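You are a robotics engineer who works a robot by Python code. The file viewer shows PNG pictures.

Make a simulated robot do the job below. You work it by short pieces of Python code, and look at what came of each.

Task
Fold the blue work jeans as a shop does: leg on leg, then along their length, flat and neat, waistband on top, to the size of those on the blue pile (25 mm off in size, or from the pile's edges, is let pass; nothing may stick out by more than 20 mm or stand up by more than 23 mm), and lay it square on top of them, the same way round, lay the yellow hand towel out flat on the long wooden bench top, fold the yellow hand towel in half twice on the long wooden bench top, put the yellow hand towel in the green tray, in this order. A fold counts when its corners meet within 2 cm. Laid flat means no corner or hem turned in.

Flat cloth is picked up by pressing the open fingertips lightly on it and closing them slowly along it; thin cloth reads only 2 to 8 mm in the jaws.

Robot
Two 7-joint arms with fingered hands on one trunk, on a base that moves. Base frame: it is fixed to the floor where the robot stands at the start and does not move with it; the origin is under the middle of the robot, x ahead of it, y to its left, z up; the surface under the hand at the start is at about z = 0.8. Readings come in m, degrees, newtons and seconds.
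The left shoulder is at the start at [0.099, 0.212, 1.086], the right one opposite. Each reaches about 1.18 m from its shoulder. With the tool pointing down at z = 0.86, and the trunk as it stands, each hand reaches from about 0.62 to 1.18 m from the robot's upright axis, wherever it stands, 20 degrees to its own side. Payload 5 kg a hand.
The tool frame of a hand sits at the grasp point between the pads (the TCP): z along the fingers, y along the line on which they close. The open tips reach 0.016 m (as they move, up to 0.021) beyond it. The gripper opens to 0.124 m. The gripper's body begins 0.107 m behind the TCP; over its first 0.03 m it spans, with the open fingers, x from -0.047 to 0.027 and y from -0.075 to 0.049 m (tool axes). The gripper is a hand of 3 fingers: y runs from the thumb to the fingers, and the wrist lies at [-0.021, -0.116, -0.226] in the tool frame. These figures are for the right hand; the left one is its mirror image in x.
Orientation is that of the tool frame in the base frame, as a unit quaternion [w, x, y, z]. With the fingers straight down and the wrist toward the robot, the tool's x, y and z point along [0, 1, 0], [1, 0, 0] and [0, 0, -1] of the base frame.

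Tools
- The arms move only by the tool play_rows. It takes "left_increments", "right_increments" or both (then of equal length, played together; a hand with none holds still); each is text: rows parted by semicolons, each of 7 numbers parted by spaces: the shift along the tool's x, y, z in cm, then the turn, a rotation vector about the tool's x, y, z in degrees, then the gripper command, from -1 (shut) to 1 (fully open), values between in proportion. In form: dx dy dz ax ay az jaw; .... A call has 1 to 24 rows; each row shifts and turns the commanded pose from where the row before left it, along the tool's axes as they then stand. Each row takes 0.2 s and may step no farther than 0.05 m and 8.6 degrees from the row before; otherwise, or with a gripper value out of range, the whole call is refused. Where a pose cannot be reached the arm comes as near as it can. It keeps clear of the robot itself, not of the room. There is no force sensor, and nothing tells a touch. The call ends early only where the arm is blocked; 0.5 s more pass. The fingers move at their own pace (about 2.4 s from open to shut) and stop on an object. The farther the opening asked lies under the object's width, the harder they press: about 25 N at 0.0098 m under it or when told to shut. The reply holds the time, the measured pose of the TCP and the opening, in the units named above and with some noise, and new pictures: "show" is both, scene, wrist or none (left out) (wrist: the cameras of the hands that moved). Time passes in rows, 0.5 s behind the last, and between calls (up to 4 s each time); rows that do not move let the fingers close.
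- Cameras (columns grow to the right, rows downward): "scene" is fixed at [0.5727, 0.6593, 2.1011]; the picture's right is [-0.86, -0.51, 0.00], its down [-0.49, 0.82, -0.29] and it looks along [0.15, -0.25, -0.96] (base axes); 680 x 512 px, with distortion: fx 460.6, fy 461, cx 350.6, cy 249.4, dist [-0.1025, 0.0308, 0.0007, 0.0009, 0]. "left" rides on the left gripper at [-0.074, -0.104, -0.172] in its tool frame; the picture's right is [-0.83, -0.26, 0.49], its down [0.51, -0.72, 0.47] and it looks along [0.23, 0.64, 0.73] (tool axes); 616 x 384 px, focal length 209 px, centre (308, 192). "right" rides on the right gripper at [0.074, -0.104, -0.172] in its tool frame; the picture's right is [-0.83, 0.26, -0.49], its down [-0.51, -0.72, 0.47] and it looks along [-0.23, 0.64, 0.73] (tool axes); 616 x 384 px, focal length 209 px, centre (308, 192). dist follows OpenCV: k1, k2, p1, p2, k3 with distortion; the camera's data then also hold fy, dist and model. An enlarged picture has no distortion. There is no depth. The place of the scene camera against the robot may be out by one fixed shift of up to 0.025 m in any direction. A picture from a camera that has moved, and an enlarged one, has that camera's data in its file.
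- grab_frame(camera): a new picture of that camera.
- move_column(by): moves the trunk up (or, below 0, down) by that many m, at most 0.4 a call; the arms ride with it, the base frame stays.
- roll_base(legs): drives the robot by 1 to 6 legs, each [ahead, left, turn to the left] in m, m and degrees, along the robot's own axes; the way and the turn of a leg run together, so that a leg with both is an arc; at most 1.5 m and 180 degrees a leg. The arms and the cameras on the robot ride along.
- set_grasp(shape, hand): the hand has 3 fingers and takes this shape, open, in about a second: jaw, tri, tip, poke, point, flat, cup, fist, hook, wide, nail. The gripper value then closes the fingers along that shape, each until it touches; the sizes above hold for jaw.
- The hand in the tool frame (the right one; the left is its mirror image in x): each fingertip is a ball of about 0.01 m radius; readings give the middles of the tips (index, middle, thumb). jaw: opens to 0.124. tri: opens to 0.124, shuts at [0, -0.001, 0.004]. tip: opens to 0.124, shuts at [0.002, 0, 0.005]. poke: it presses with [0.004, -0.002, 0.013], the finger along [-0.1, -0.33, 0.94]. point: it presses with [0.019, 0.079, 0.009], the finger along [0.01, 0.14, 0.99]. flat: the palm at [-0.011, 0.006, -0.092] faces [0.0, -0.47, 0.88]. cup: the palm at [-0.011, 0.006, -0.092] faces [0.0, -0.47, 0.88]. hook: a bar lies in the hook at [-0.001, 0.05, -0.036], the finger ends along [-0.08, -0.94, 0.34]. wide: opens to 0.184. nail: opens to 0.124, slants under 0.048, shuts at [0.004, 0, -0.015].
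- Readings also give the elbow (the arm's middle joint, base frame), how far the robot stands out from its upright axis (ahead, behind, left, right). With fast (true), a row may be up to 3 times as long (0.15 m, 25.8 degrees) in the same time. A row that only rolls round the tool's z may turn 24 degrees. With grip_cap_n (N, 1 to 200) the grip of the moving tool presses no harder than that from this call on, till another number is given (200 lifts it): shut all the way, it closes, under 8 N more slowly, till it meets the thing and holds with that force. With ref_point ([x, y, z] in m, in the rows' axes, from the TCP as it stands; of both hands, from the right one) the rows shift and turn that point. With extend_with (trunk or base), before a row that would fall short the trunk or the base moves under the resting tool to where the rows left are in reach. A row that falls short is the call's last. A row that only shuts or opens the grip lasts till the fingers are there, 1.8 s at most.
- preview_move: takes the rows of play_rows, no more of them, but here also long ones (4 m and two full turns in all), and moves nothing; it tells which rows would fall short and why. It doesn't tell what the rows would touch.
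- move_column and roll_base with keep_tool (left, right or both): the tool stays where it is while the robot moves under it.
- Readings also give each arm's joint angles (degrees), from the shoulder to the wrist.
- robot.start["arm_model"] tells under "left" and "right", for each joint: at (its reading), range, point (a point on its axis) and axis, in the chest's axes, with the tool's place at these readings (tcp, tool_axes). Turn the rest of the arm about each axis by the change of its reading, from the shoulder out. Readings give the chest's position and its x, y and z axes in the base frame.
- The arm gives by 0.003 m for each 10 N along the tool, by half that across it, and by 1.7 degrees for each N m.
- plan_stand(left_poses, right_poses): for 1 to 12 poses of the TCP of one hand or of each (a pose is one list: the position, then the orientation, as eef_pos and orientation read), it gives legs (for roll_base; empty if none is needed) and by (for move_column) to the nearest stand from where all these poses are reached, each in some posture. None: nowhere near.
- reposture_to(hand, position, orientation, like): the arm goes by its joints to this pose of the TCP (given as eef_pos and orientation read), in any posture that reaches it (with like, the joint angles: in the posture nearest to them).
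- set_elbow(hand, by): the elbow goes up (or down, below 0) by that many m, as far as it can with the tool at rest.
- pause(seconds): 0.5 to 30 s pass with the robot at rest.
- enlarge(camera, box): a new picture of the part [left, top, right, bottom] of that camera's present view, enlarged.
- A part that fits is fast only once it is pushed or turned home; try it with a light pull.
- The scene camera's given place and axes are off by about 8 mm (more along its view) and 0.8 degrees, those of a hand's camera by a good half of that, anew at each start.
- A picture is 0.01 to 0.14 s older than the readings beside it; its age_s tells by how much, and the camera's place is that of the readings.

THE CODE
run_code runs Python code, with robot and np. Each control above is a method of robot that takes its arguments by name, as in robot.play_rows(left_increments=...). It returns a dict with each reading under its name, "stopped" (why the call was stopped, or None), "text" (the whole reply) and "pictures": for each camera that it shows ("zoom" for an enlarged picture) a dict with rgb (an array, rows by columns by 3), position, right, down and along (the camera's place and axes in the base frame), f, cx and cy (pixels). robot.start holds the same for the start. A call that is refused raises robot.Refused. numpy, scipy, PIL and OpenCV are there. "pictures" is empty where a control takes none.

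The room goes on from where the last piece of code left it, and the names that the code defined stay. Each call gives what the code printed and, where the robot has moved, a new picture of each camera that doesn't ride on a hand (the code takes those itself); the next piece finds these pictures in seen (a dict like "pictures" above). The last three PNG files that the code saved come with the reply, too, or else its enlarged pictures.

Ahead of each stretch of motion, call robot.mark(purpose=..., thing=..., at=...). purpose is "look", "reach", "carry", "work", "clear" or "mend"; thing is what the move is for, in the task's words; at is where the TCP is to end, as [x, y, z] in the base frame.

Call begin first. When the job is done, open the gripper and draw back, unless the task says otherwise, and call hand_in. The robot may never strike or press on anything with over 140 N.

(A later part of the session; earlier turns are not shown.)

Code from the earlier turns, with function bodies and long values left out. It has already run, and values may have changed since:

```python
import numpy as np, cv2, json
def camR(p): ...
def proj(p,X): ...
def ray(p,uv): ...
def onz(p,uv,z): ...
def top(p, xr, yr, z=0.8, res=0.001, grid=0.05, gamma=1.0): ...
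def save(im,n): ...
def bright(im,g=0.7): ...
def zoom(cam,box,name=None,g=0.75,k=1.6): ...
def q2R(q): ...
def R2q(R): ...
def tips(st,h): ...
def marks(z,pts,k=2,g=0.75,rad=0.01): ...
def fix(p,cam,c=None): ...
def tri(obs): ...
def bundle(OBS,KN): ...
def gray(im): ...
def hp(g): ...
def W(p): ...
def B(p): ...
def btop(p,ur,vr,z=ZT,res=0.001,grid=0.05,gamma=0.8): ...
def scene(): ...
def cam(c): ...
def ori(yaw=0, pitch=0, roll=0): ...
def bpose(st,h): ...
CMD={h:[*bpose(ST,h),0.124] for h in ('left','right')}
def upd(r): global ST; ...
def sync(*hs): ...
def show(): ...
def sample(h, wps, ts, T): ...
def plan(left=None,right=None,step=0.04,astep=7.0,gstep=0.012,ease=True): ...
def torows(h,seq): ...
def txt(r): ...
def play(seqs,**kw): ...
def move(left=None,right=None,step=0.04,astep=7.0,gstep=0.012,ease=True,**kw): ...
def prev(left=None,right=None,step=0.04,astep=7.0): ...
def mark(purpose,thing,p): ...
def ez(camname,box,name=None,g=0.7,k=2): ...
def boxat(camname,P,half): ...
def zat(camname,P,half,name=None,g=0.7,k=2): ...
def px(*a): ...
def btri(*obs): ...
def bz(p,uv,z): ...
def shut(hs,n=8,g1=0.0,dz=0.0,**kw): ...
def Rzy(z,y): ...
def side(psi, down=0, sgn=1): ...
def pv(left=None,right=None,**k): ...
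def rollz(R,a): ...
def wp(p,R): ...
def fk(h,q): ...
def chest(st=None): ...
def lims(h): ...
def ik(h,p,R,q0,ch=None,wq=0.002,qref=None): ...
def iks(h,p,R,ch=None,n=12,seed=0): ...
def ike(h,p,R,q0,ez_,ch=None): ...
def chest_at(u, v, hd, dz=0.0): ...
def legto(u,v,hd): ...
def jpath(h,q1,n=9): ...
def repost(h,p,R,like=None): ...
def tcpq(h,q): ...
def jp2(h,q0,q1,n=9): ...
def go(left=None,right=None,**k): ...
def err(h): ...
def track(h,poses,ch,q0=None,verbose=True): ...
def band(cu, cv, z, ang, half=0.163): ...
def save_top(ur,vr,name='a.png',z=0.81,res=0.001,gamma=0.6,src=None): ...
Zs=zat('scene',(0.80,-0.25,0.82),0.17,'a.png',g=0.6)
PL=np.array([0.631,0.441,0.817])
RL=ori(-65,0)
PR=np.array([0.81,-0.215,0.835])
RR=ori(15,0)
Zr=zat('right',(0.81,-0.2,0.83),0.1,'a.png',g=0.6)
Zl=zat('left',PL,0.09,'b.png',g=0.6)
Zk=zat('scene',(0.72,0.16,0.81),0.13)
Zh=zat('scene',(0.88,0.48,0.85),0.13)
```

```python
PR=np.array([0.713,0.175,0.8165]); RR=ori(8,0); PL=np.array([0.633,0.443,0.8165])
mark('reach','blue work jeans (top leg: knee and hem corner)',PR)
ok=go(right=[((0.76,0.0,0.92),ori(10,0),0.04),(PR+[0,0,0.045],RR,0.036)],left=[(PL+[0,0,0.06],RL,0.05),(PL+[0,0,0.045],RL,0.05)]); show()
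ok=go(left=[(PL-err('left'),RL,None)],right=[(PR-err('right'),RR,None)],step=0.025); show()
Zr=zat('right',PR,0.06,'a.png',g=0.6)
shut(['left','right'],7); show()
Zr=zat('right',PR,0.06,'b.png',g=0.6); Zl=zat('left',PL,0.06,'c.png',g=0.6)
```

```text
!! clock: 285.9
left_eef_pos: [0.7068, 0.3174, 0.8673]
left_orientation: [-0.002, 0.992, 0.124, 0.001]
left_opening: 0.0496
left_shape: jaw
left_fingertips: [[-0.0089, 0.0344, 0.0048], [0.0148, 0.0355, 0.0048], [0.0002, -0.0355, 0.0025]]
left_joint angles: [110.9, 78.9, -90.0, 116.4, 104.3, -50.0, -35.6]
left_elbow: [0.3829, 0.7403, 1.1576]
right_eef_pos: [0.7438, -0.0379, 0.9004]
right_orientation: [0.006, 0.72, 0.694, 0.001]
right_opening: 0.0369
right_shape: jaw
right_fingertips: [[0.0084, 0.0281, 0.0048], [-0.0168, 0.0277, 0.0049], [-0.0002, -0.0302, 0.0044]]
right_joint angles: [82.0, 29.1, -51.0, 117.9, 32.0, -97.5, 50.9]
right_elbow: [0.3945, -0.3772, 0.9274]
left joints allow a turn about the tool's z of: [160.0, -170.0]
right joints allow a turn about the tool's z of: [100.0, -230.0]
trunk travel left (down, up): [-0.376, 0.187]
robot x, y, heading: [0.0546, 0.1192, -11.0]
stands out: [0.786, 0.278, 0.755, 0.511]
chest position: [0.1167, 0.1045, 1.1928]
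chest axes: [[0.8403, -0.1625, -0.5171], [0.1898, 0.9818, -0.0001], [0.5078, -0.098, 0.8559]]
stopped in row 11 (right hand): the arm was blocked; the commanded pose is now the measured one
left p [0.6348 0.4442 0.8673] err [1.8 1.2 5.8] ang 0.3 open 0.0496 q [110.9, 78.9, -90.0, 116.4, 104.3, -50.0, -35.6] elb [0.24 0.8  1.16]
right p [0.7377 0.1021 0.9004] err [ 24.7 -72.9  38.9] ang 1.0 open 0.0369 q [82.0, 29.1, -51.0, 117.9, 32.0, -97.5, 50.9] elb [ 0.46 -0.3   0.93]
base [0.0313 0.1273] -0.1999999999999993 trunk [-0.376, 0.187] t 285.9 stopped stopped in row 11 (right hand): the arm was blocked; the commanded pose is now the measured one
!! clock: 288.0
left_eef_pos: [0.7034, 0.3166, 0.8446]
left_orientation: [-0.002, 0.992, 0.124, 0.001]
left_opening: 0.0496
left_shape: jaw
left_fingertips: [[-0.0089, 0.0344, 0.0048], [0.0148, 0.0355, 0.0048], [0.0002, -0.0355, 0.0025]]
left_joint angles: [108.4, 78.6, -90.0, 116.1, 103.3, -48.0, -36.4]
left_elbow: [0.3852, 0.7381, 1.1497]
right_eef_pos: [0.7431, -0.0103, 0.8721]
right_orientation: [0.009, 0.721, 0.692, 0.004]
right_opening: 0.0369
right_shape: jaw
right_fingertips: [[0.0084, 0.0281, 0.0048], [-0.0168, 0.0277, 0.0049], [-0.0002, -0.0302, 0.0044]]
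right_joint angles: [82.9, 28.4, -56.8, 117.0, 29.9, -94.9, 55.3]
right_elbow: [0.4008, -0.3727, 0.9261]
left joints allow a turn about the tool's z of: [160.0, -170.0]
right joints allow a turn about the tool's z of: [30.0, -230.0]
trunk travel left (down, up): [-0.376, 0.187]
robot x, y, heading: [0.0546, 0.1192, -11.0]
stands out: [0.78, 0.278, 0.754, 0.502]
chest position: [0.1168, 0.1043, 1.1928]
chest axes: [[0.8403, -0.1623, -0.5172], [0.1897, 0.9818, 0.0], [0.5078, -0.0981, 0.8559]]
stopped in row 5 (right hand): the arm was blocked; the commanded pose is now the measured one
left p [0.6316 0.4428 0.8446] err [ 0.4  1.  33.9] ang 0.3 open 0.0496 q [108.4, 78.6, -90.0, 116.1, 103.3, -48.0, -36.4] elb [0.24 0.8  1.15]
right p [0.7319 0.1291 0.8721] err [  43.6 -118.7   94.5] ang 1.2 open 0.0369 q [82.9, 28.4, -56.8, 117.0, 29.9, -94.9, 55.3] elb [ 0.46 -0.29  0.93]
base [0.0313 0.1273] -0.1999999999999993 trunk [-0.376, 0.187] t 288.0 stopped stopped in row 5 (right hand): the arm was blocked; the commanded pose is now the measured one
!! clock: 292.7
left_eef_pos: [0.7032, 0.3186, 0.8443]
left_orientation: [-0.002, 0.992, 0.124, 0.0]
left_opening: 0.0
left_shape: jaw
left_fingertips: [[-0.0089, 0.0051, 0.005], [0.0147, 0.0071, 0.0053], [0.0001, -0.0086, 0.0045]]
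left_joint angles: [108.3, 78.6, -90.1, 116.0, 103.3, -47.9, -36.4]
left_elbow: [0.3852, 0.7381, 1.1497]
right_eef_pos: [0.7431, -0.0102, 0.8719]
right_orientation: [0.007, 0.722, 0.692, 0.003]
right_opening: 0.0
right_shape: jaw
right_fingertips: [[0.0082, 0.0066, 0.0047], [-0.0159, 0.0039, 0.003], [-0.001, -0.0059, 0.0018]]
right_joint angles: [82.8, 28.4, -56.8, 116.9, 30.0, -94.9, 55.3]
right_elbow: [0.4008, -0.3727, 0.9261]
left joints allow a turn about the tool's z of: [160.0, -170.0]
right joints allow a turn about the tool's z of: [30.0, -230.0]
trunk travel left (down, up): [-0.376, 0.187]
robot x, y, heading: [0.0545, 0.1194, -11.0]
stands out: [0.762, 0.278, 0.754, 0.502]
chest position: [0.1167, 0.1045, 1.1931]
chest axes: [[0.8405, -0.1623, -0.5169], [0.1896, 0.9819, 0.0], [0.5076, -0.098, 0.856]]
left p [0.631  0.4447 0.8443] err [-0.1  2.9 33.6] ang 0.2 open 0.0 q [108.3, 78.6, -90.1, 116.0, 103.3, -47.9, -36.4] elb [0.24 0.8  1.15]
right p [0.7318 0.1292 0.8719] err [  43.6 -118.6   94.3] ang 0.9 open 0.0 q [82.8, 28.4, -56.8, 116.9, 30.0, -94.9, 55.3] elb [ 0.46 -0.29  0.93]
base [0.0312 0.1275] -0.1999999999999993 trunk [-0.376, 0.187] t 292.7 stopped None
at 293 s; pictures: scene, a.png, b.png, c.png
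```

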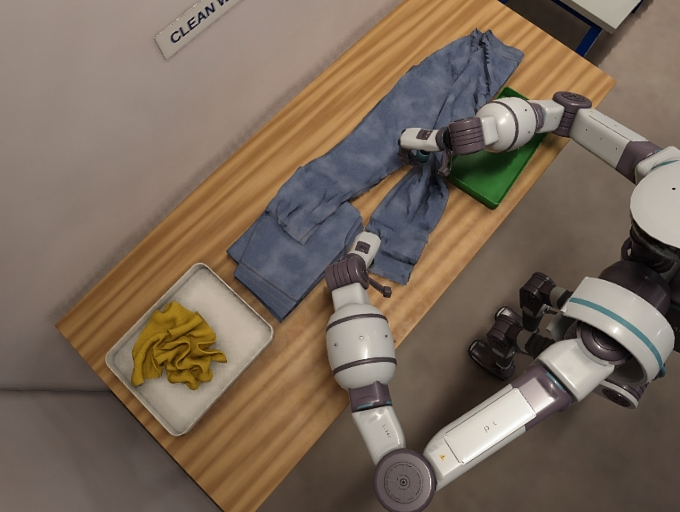

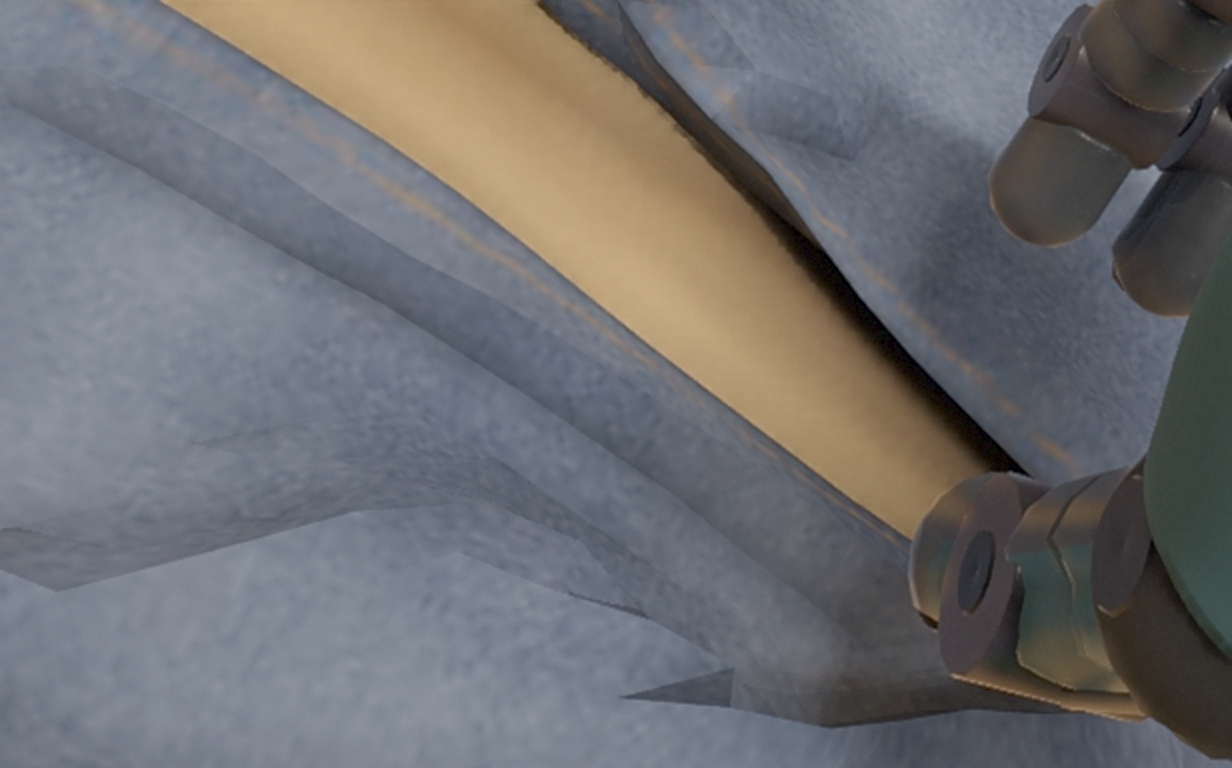

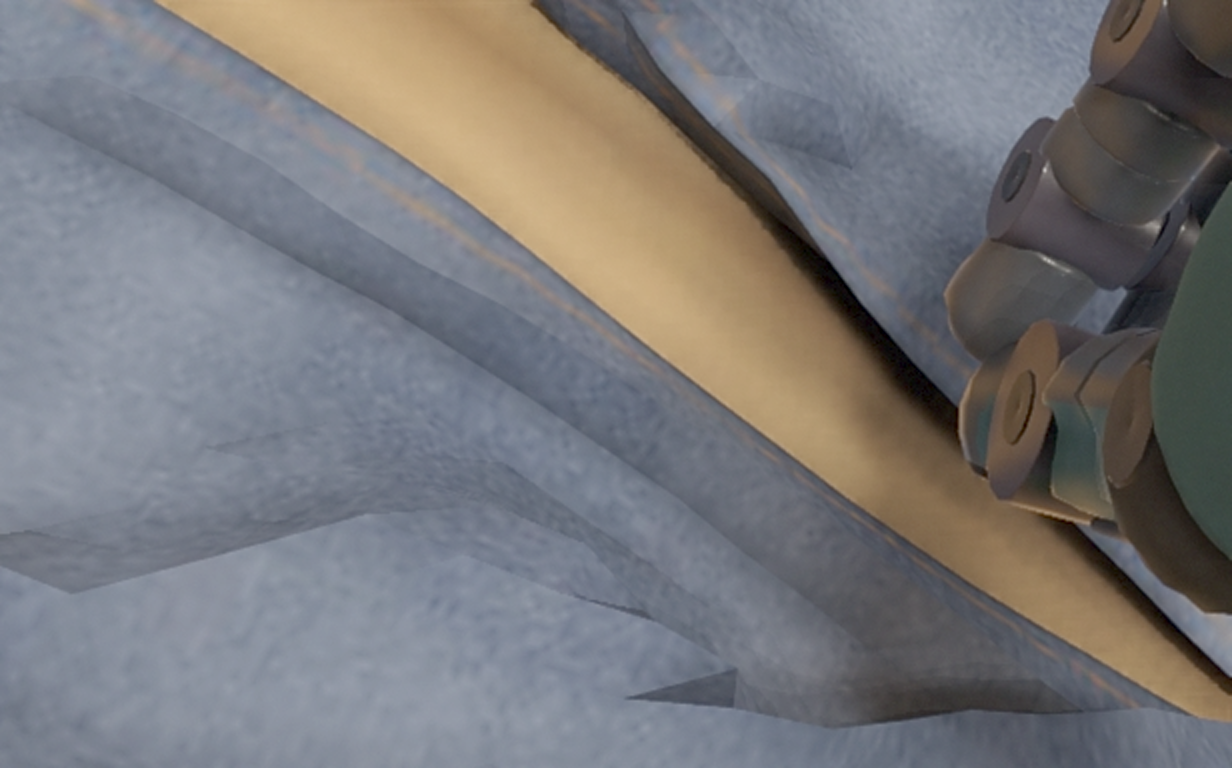

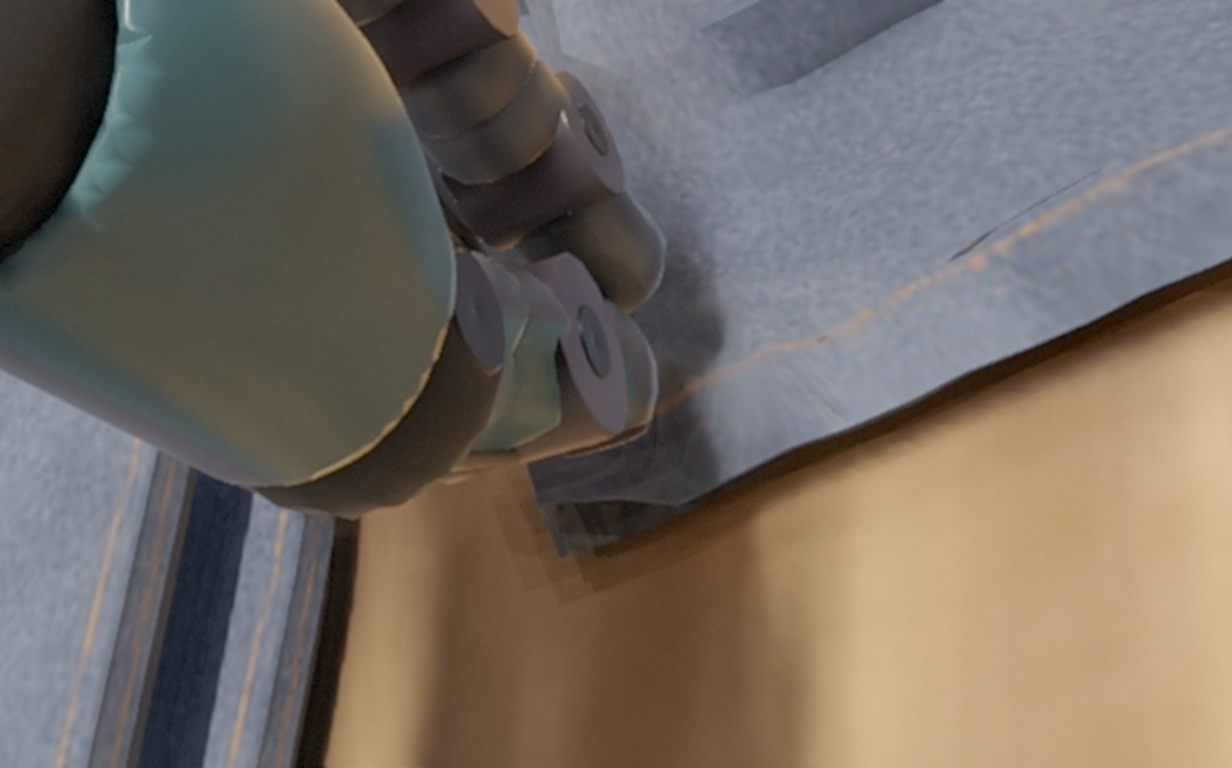

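```python
sync()
show()
s=scene()
save_top((0.35,1.2),(-0.7,1.2),'top.png',0.81)
```

```text
left p [0.631  0.4447 0.8443] err [0. 0. 0.] ang 0.0 open 0.0 q [108.3, 78.6, -90.1, 116.0, 103.3, -47.9, -36.4] elb [0.24 0.8  1.15]
right p [0.7318 0.1292 0.8719] err [0. 0. 0.] ang 0.0 open 0.0 q [82.8, 28.4, -56.8, 116.9, 30.0, -94.9, 55.3] elb [ 0.46 -0.29  0.93]
base [0.0312 0.1275] -0.1999999999999993 trunk [-0.376, 0.187] t 292.7 stopped None
at 293 s; pictures: top.png
```

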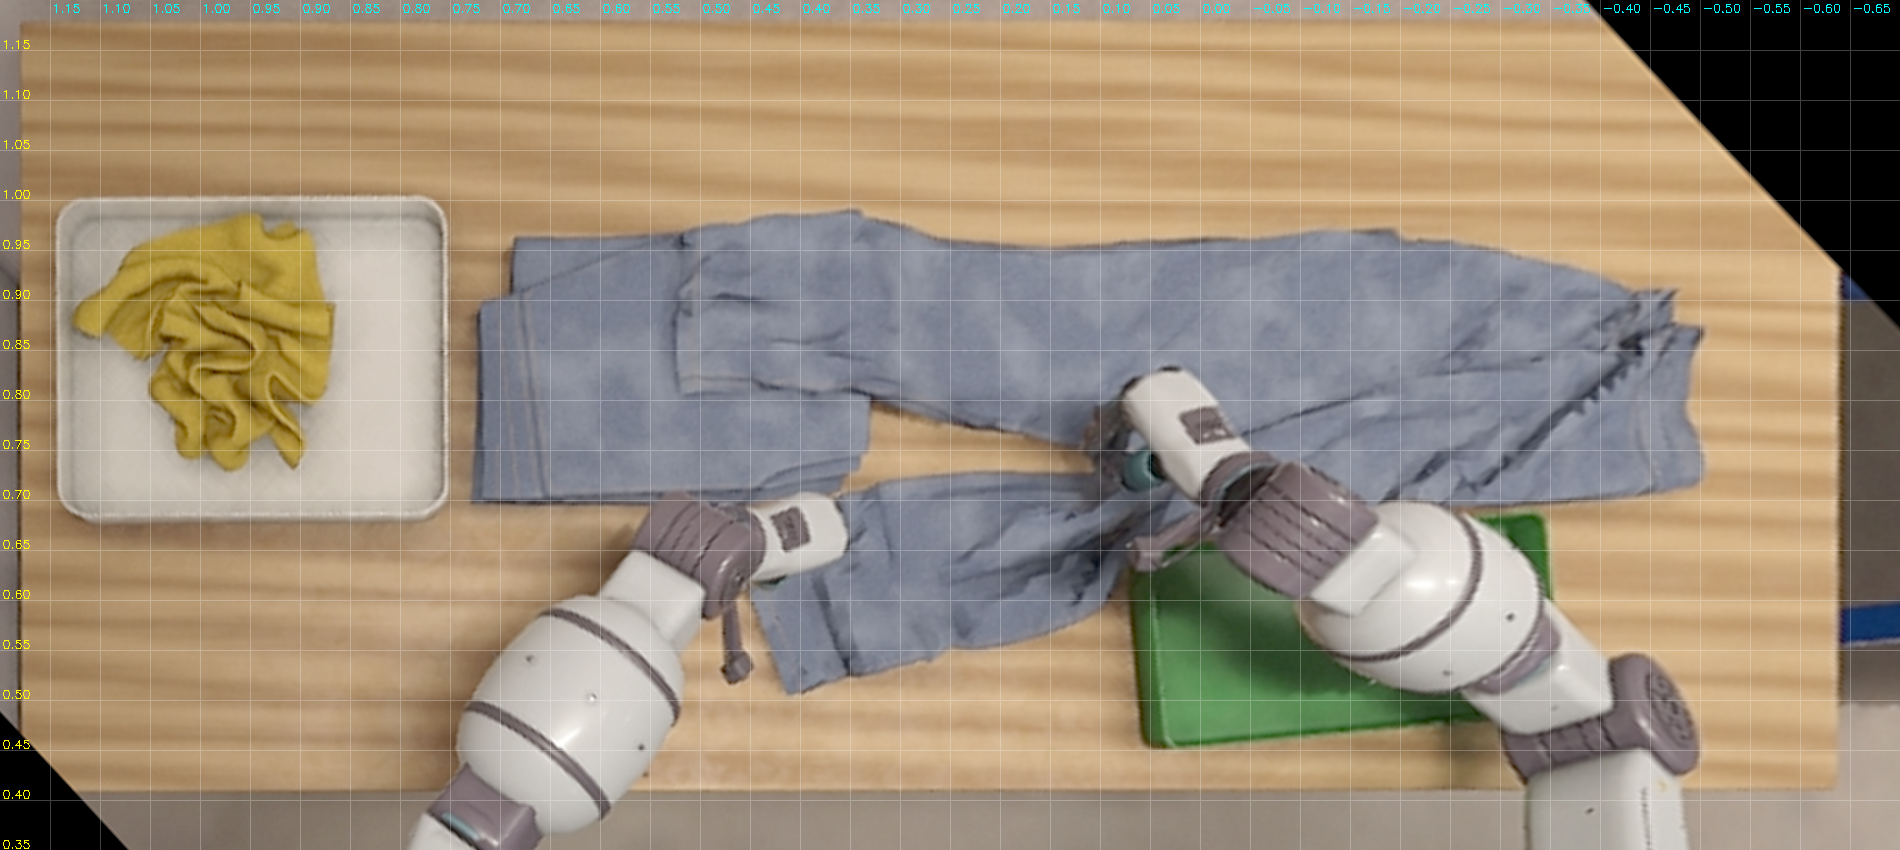

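```python
class Stop(Exception): pass
_play0=play
def play(seqs,**kw):
    ok=_play0(seqs,**kw)
    if not ok:
        sync(); show(); raise Stop('blocked or short')
    return True
def go(left=None,right=None,**k):
    kk={a:b for a,b in k.items() if a in ('step','astep')}
    t=pv(left,right,**kk)
    if 'every row is in reach' not in t: raise Stop('NOT MOVED: '+t)
    return move(left,right,**k)
mark('mend','right elbow off the green tray',CMD['right'][0])
r=upd(robot.set_elbow(hand='right',by=0.2)); print(r['text'][:300])
show()
s0=fix(robot.start['pictures']['scene'],'scene')
a=btop(s0,(0.38,0.75),(-0.5,0.2),z=0.855,res=0.0007,gamma=0.7); b=btop(scene(),(0.38,0.75),(-0.5,0.2),z=0.855,res=0.0007,gamma=0.7)
save(np.vstack([np.array(a),np.array(b)]),'tray.png')
```

```text
clock: 294.8
left_eef_pos: [0.7033, 0.3184, 0.8441]
left_orientation: [-0.002, 0.992, 0.124, 0.0]
left_opening: 0.0
left_shape: jaw
left_fingertips: [[-0.009, 0.0024, 0.004], [0.0167, 0.008, 0.0046], [0.0037, 0.0004, 0.0007]]
left_joint angles: [108.3, 78.6, -90.1, 116.0, 103.3, -47.9, -36.4]
left_e
left p [0.6312 0.4445 0.8441] err [ 0.1 -0.2 -0.2] ang 0.0 open 0.0 q [108.3, 78.6, -90.1, 116.0, 103.3, -47.9, -36.4] elb [0.24 0.8  1.15]
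right p [0.7318 0.1291 0.8719] err [-0.1 -0.1  0. ] ang 0.0 open 0.0 q [112.4, 35.8, -91.2, 117.0, 43.9, -78.0, 77.6] elb [ 0.51 -0.34  1.12]
base [0.0312 0.1275] -0.1999999999999993 trunk [-0.376, 0.187] t 294.8 stopped None
at 296 s; pictures: scene, tray.png
```

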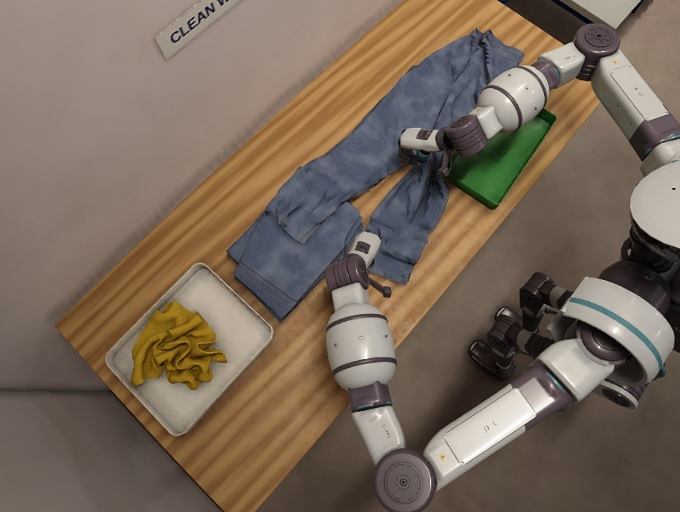

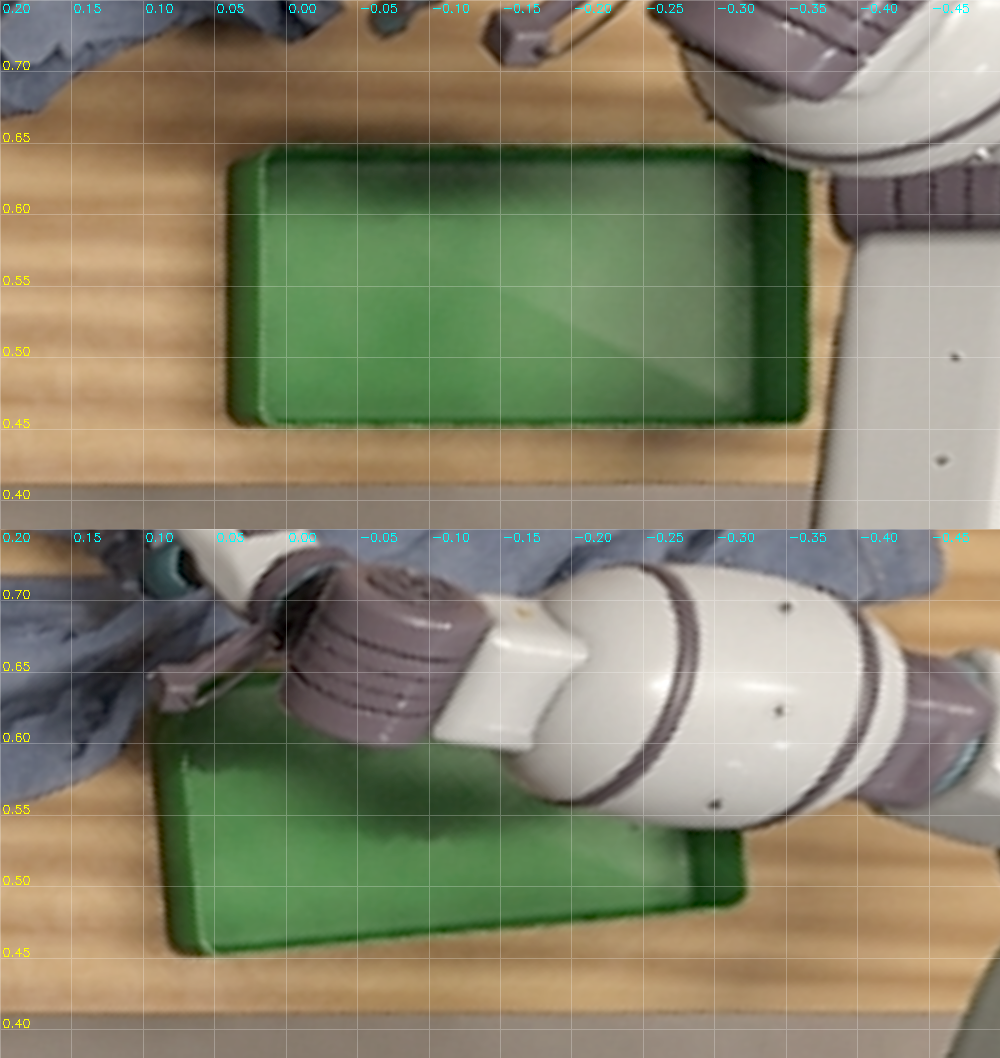

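```python
L=cam('left'); R_=cam('right')
save(np.vstack([bright(L['rgb'],0.7),bright(R_['rgb'],0.7)]),'w.png') if False else None
zl=zat('left',np.array([0.633,0.443,0.81]),110,'zl.png'); zr=zat('right',np.array([0.713,0.175,0.81]),110,'zr.png')
```

```text
at 301 s; pictures: zl.png, zr.png
```

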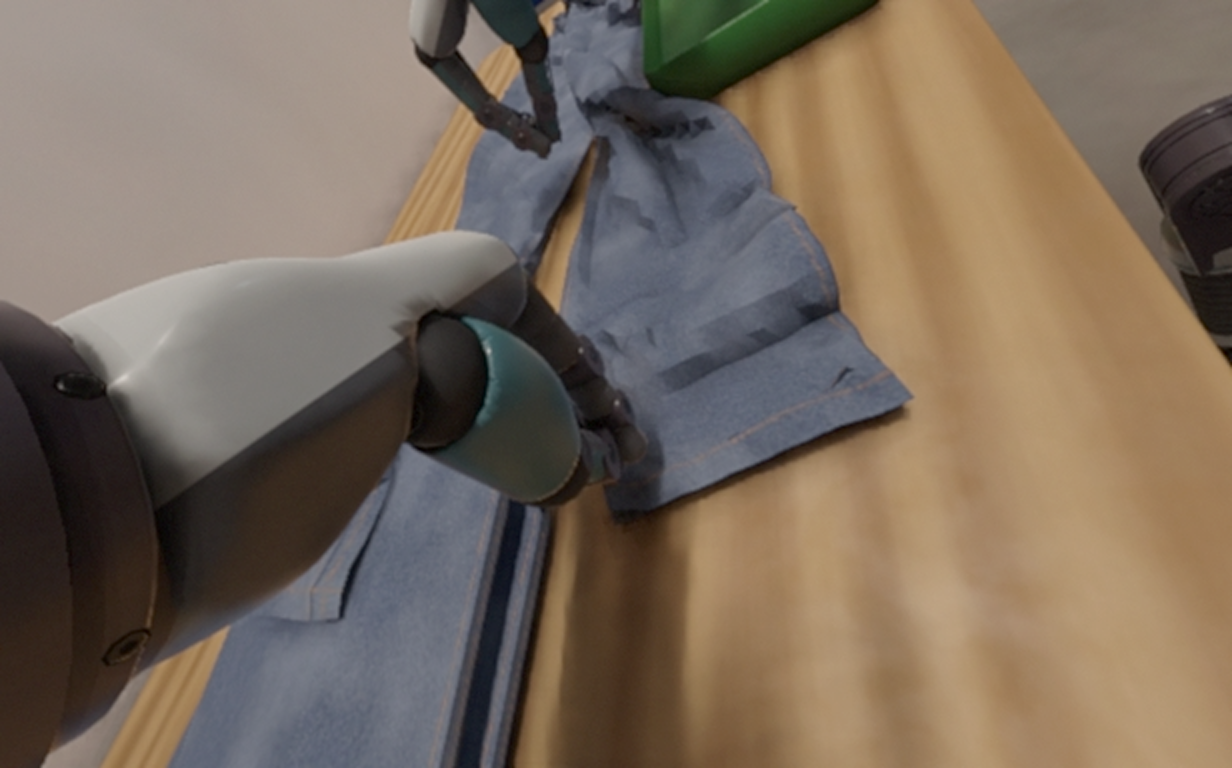

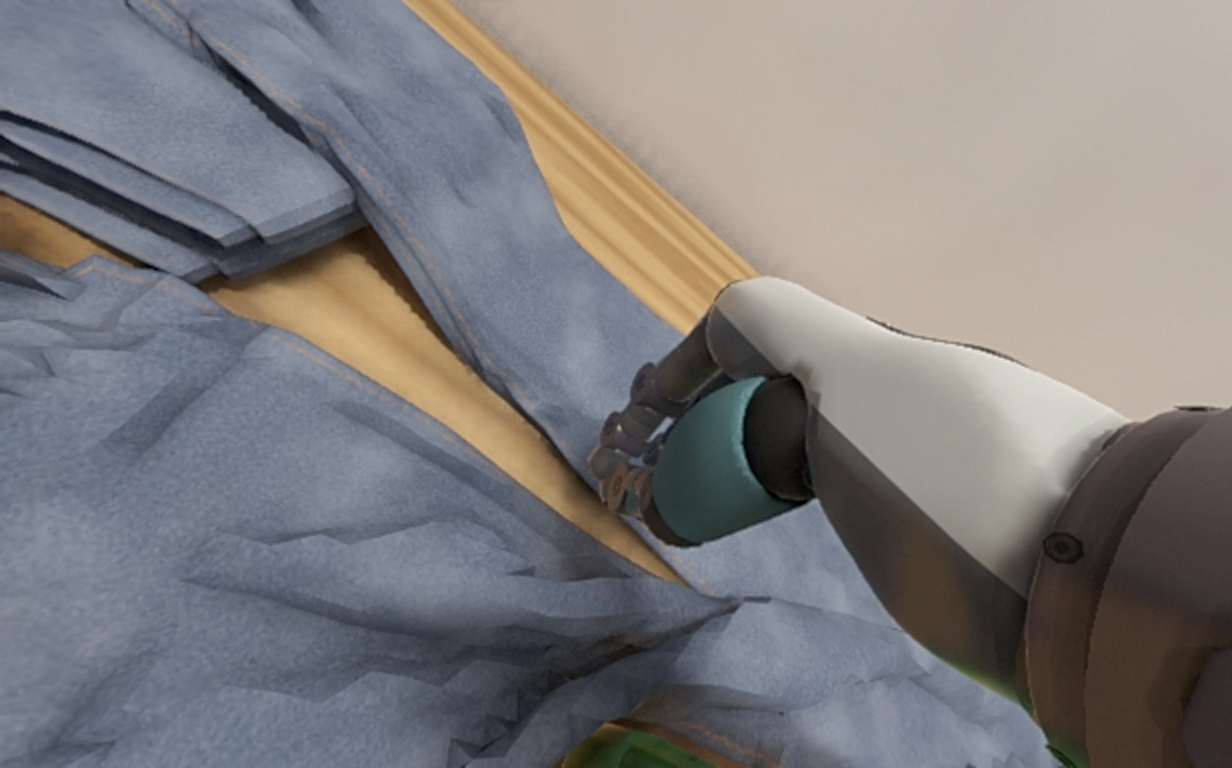

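```python
for p in [(612,520),(912,398),(600,490)]: print('L',p,bz(zl,p,0.805))
for p in [(270,325),(400,400),(500,467),(600,543),(680,585),(480,375),(560,455),(640,535)]: print('R',p,bz(zr,p,0.805))
print(pv(left=[((0.633,0.443,0.845),ori(-65,0),0.05),((0.633,0.443,0.8165),ori(-65,0),0.05)],right=[((0.715,0.172,0.852),ori(8,0),0.036),((0.713,0.175,0.8165),ori(8,0),0.036)]))
```

```text
L (612, 520) [0.6502 0.4631 0.805 ]
L (912, 398) [0.4991 0.4097 0.805 ]
L (600, 490) [0.6609 0.4456 0.805 ]
R (270, 325) [0.7176 0.327  0.805 ]
R (400, 400) [0.7254 0.2517 0.805 ]
R (500, 467) [0.7274 0.183  0.805 ]
R (600, 543) [0.7247 0.1054 0.805 ]
R (680, 585) [0.7329 0.043  0.805 ]
R (480, 375) [0.7711 0.2291 0.805 ]
R (560, 455) [0.7582 0.1559 0.805 ]
R (640, 535) [0.7452 0.0822 0.805 ]
7 rows: every row is in reach
at 304 s; pictures: scene
```

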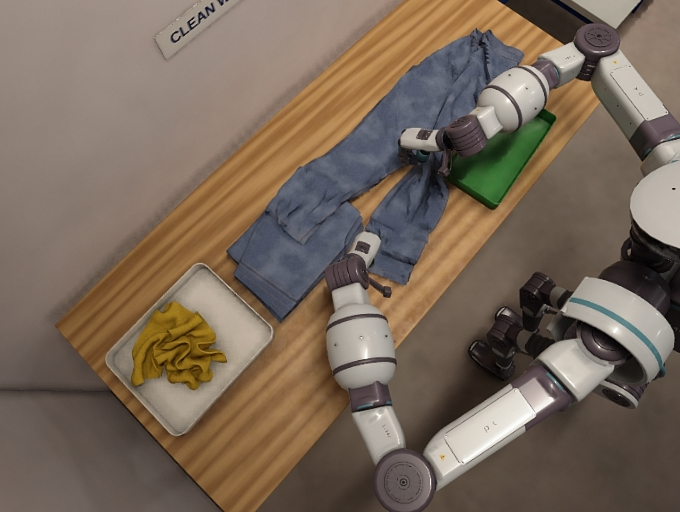

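```python
mark('reach','blue work jeans: outer seam of the top leg',(0.713,0.175,0.8165))
go(left=[((0.635,0.443,0.843),ori(-65,0),0.05),((0.635,0.443,0.8165),ori(-65,0),0.05)],right=[((0.715,0.172,0.85),ori(8,0),0.036),((0.713,0.175,0.8165),ori(8,0),0.036)])
show()
```

```text
left p [0.6366 0.4421 0.8172] err [ 1.6 -0.9  0.7] ang 0.1 open 0.0387 q [105.9, 77.3, -90.6, 114.5, 102.4, -45.6, -37.5] elb [0.25 0.8  1.14]
right p [0.713  0.1756 0.818 ] err [0.  0.6 1.5] ang 0.1 open 0.0352 q [108.6, 30.1, -93.9, 114.7, 39.0, -79.0, 82.7] elb [ 0.53 -0.3   1.09]
base [0.0312 0.1275] -0.1999999999999993 trunk [-0.376, 0.187] t 306.3 stopped None
at 307 s; pictures: scene
```

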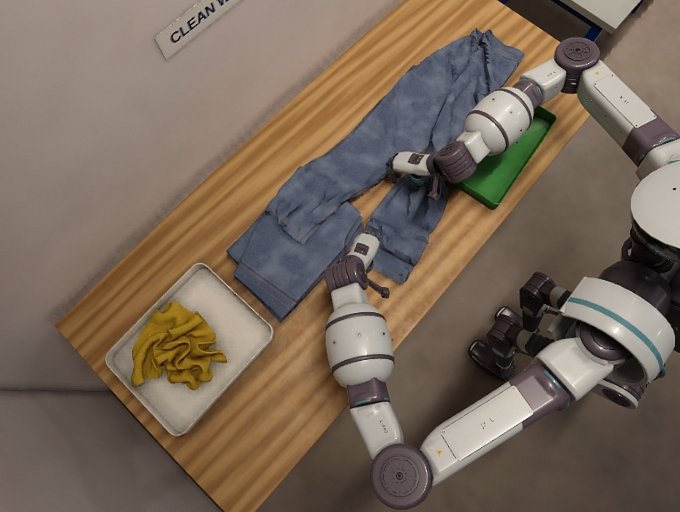

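```python
CMD['left'][2]=0.04
shut(['left','right'],7)
show()
zl=zat('left',CMD['left'][0],0.1,'zl.png'); zr=zat('right',CMD['right'][0],0.1,'zr.png')
```

```text
left p [0.6363 0.4424 0.8173] err [ 1.3 -0.6  0.8] ang 0.1 open 0.0081 q [105.8, 77.3, -90.7, 114.6, 102.5, -45.4, -37.7] elb [0.25 0.8  1.15]
right p [0.7126 0.1752 0.818 ] err [-0.4  0.2  1.5] ang 0.3 open 0.0082 q [108.7, 30.1, -93.8, 114.9, 38.9, -79.0, 82.7] elb [ 0.53 -0.3   1.09]
base [0.0312 0.1275] -0.1999999999999993 trunk [-0.376, 0.187] t 309.9 stopped None
at 311 s; pictures: scene, zl.png, zr.png
```

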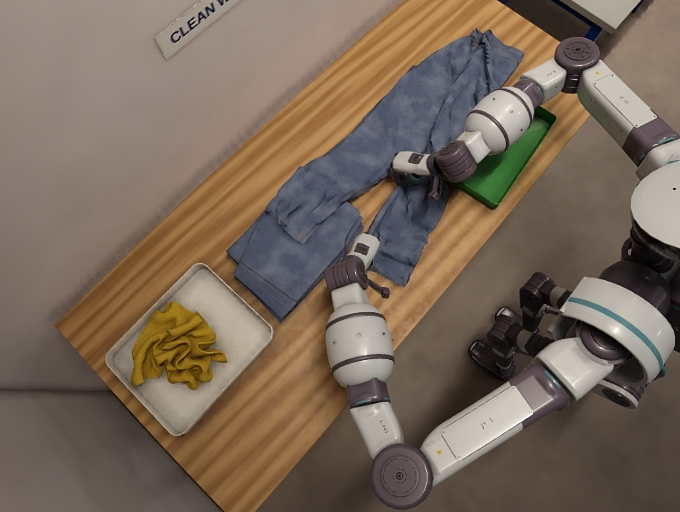

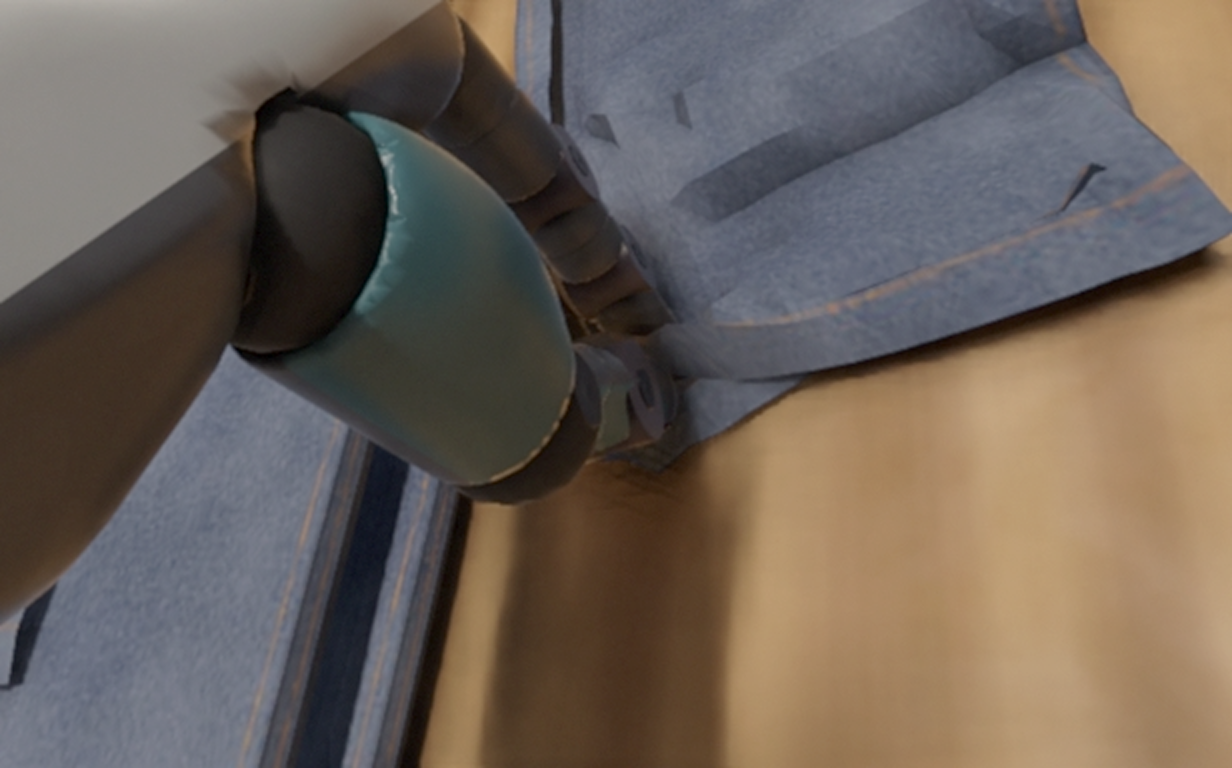

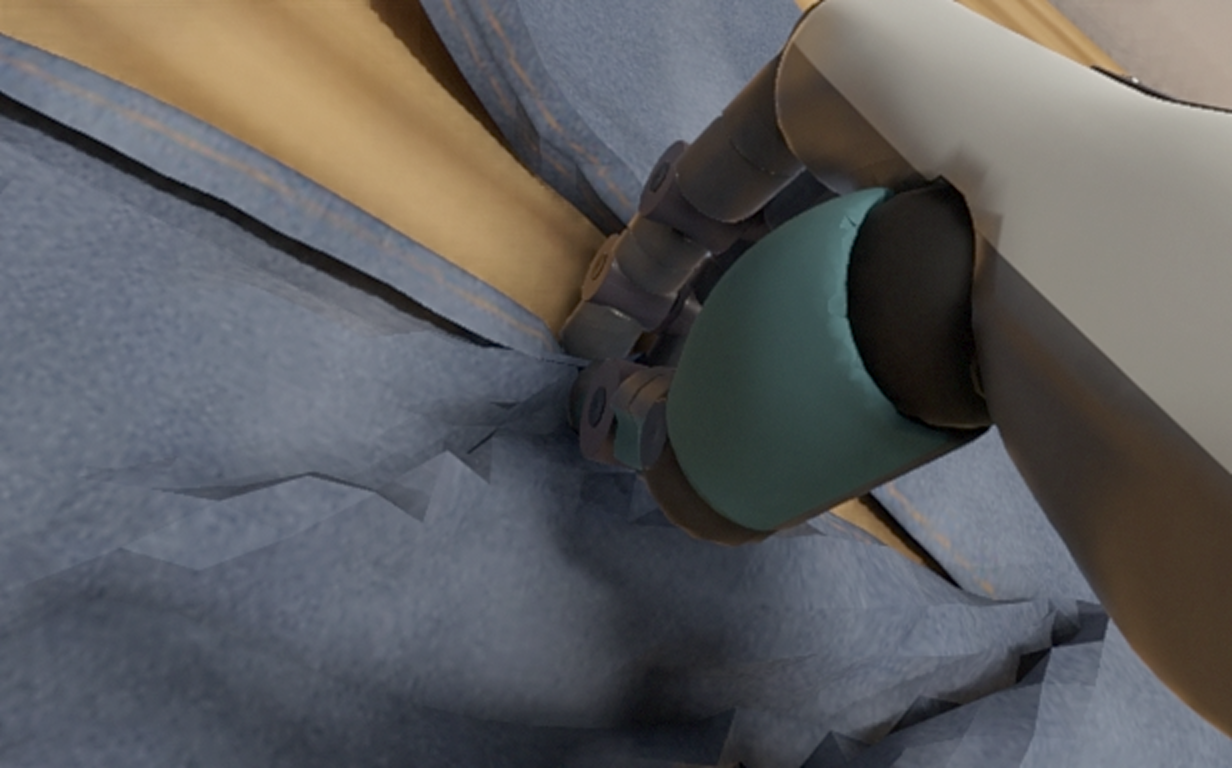

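```python
Lw=[((0.66,0.445,0.92),ori(-65,0),0),((0.755,0.455,1.03),ori(-70,10),0)]
Rw=[((0.715,0.17,0.915),ori(8,0),0),((0.765,0.168,1.015),ori(8,-5),0)]
print(pv(left=Lw+[((0.95,0.51,0.875),ori(-60,25),0)],right=Rw+[((0.955,0.22,0.83),ori(8,-10),0)]))
mark('work','blue work jeans: leg on leg',(0.765,0.168,1.015))
go(left=Lw,right=Rw,step=0.03)
show()
zl=zat('left',CMD['left'][0],1,'zl.png'); zr=zat('right',CMD['right'][0],1,'zr.png')
save_top((0.4,1.1),(-0.6,0.8),'top.png',0.81)
```

```text
19 rows: every row is in reach
left p [0.7552 0.4554 1.0296] err [ 0.2  0.4 -0.4] ang 0.3 open 0.0032 q [118.2, 69.4, -80.5, 96.0, 123.8, -63.4, -49.4] elb [0.31 0.77 1.18]
right p [0.7639 0.1688 1.0139] err [-1.1  0.8 -1.1] ang 0.1 open 0.0 q [122.4, 29.0, -83.4, 107.0, 63.1, -85.2, 69.8] elb [ 0.55 -0.29  1.2 ]
base [0.0312 0.1275] -0.1999999999999993 trunk [-0.376, 0.187] t 313.6 stopped None
at 314 s; pictures: scene, zl.png, zr.png, top.png
```

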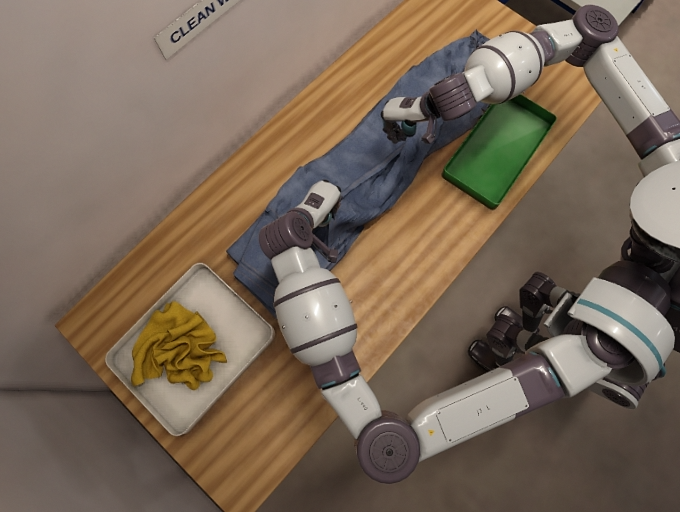

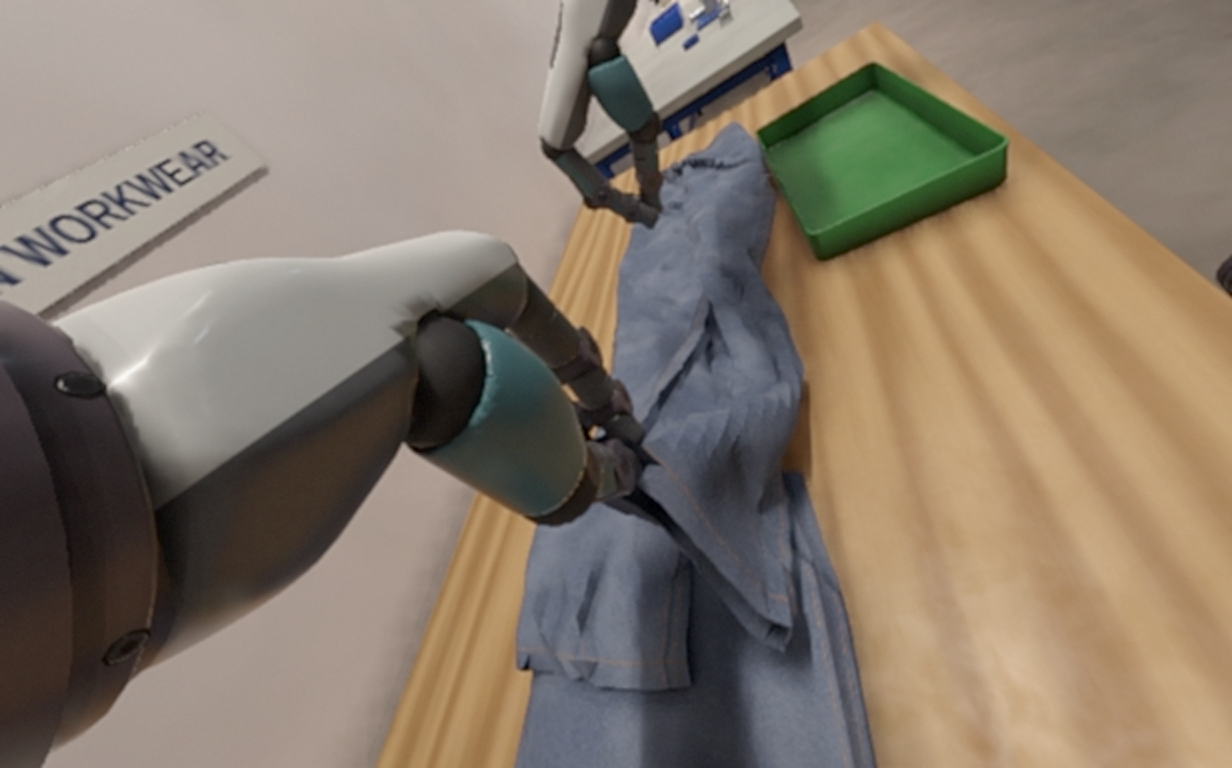

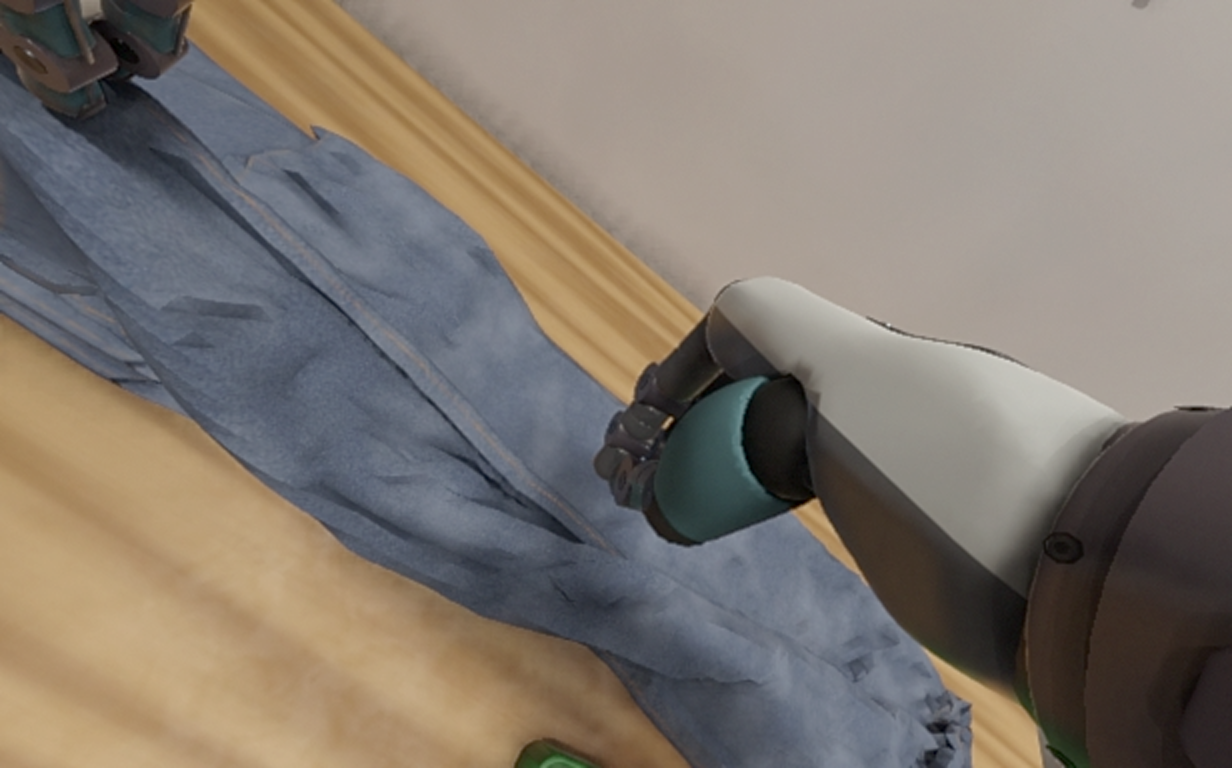

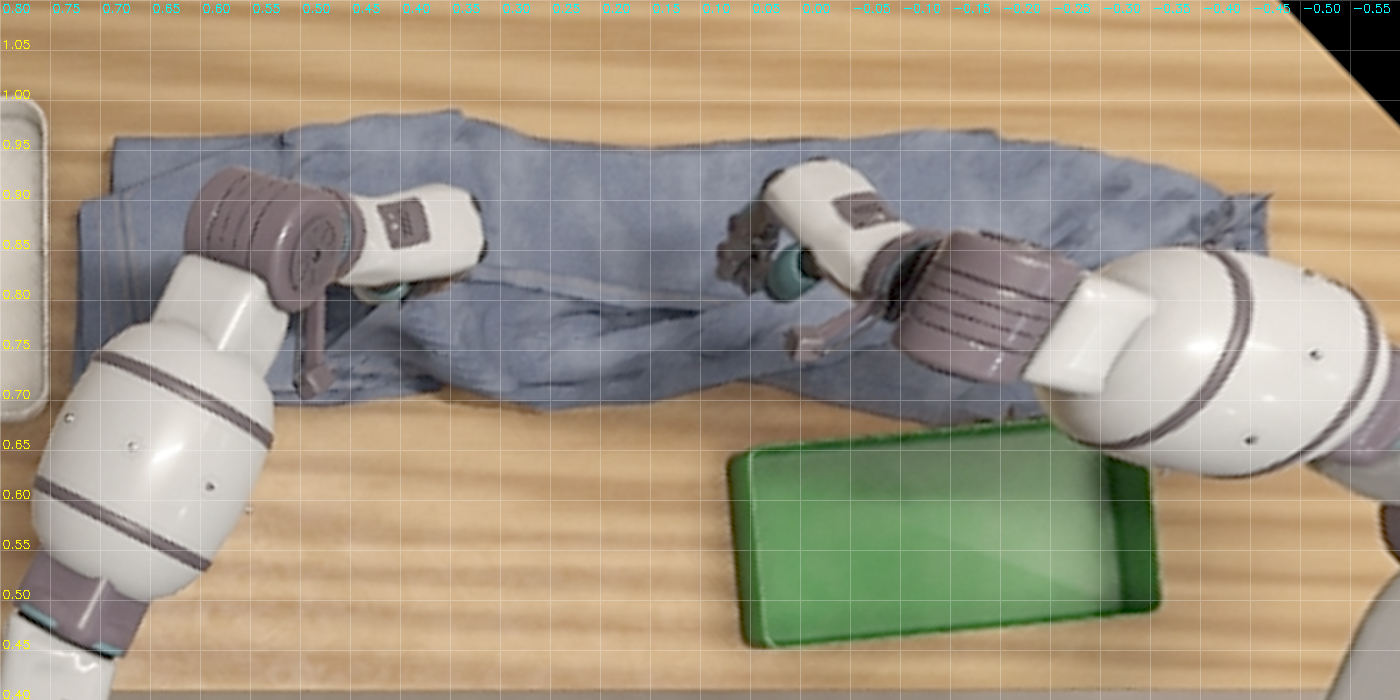

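```python
zs=zat('scene',np.array([0.78,0.15,0.86]),0.22,'zs.png')
zr2=zat('right',np.array([0.78,0.15,0.86]),0.16,'zr2.png')
zl2=zat('left',np.array([0.78,0.1,0.86]),0.22,'zl2.png')
```

```text
at 314 s; pictures: zs.png, zr2.png, zl2.png
```

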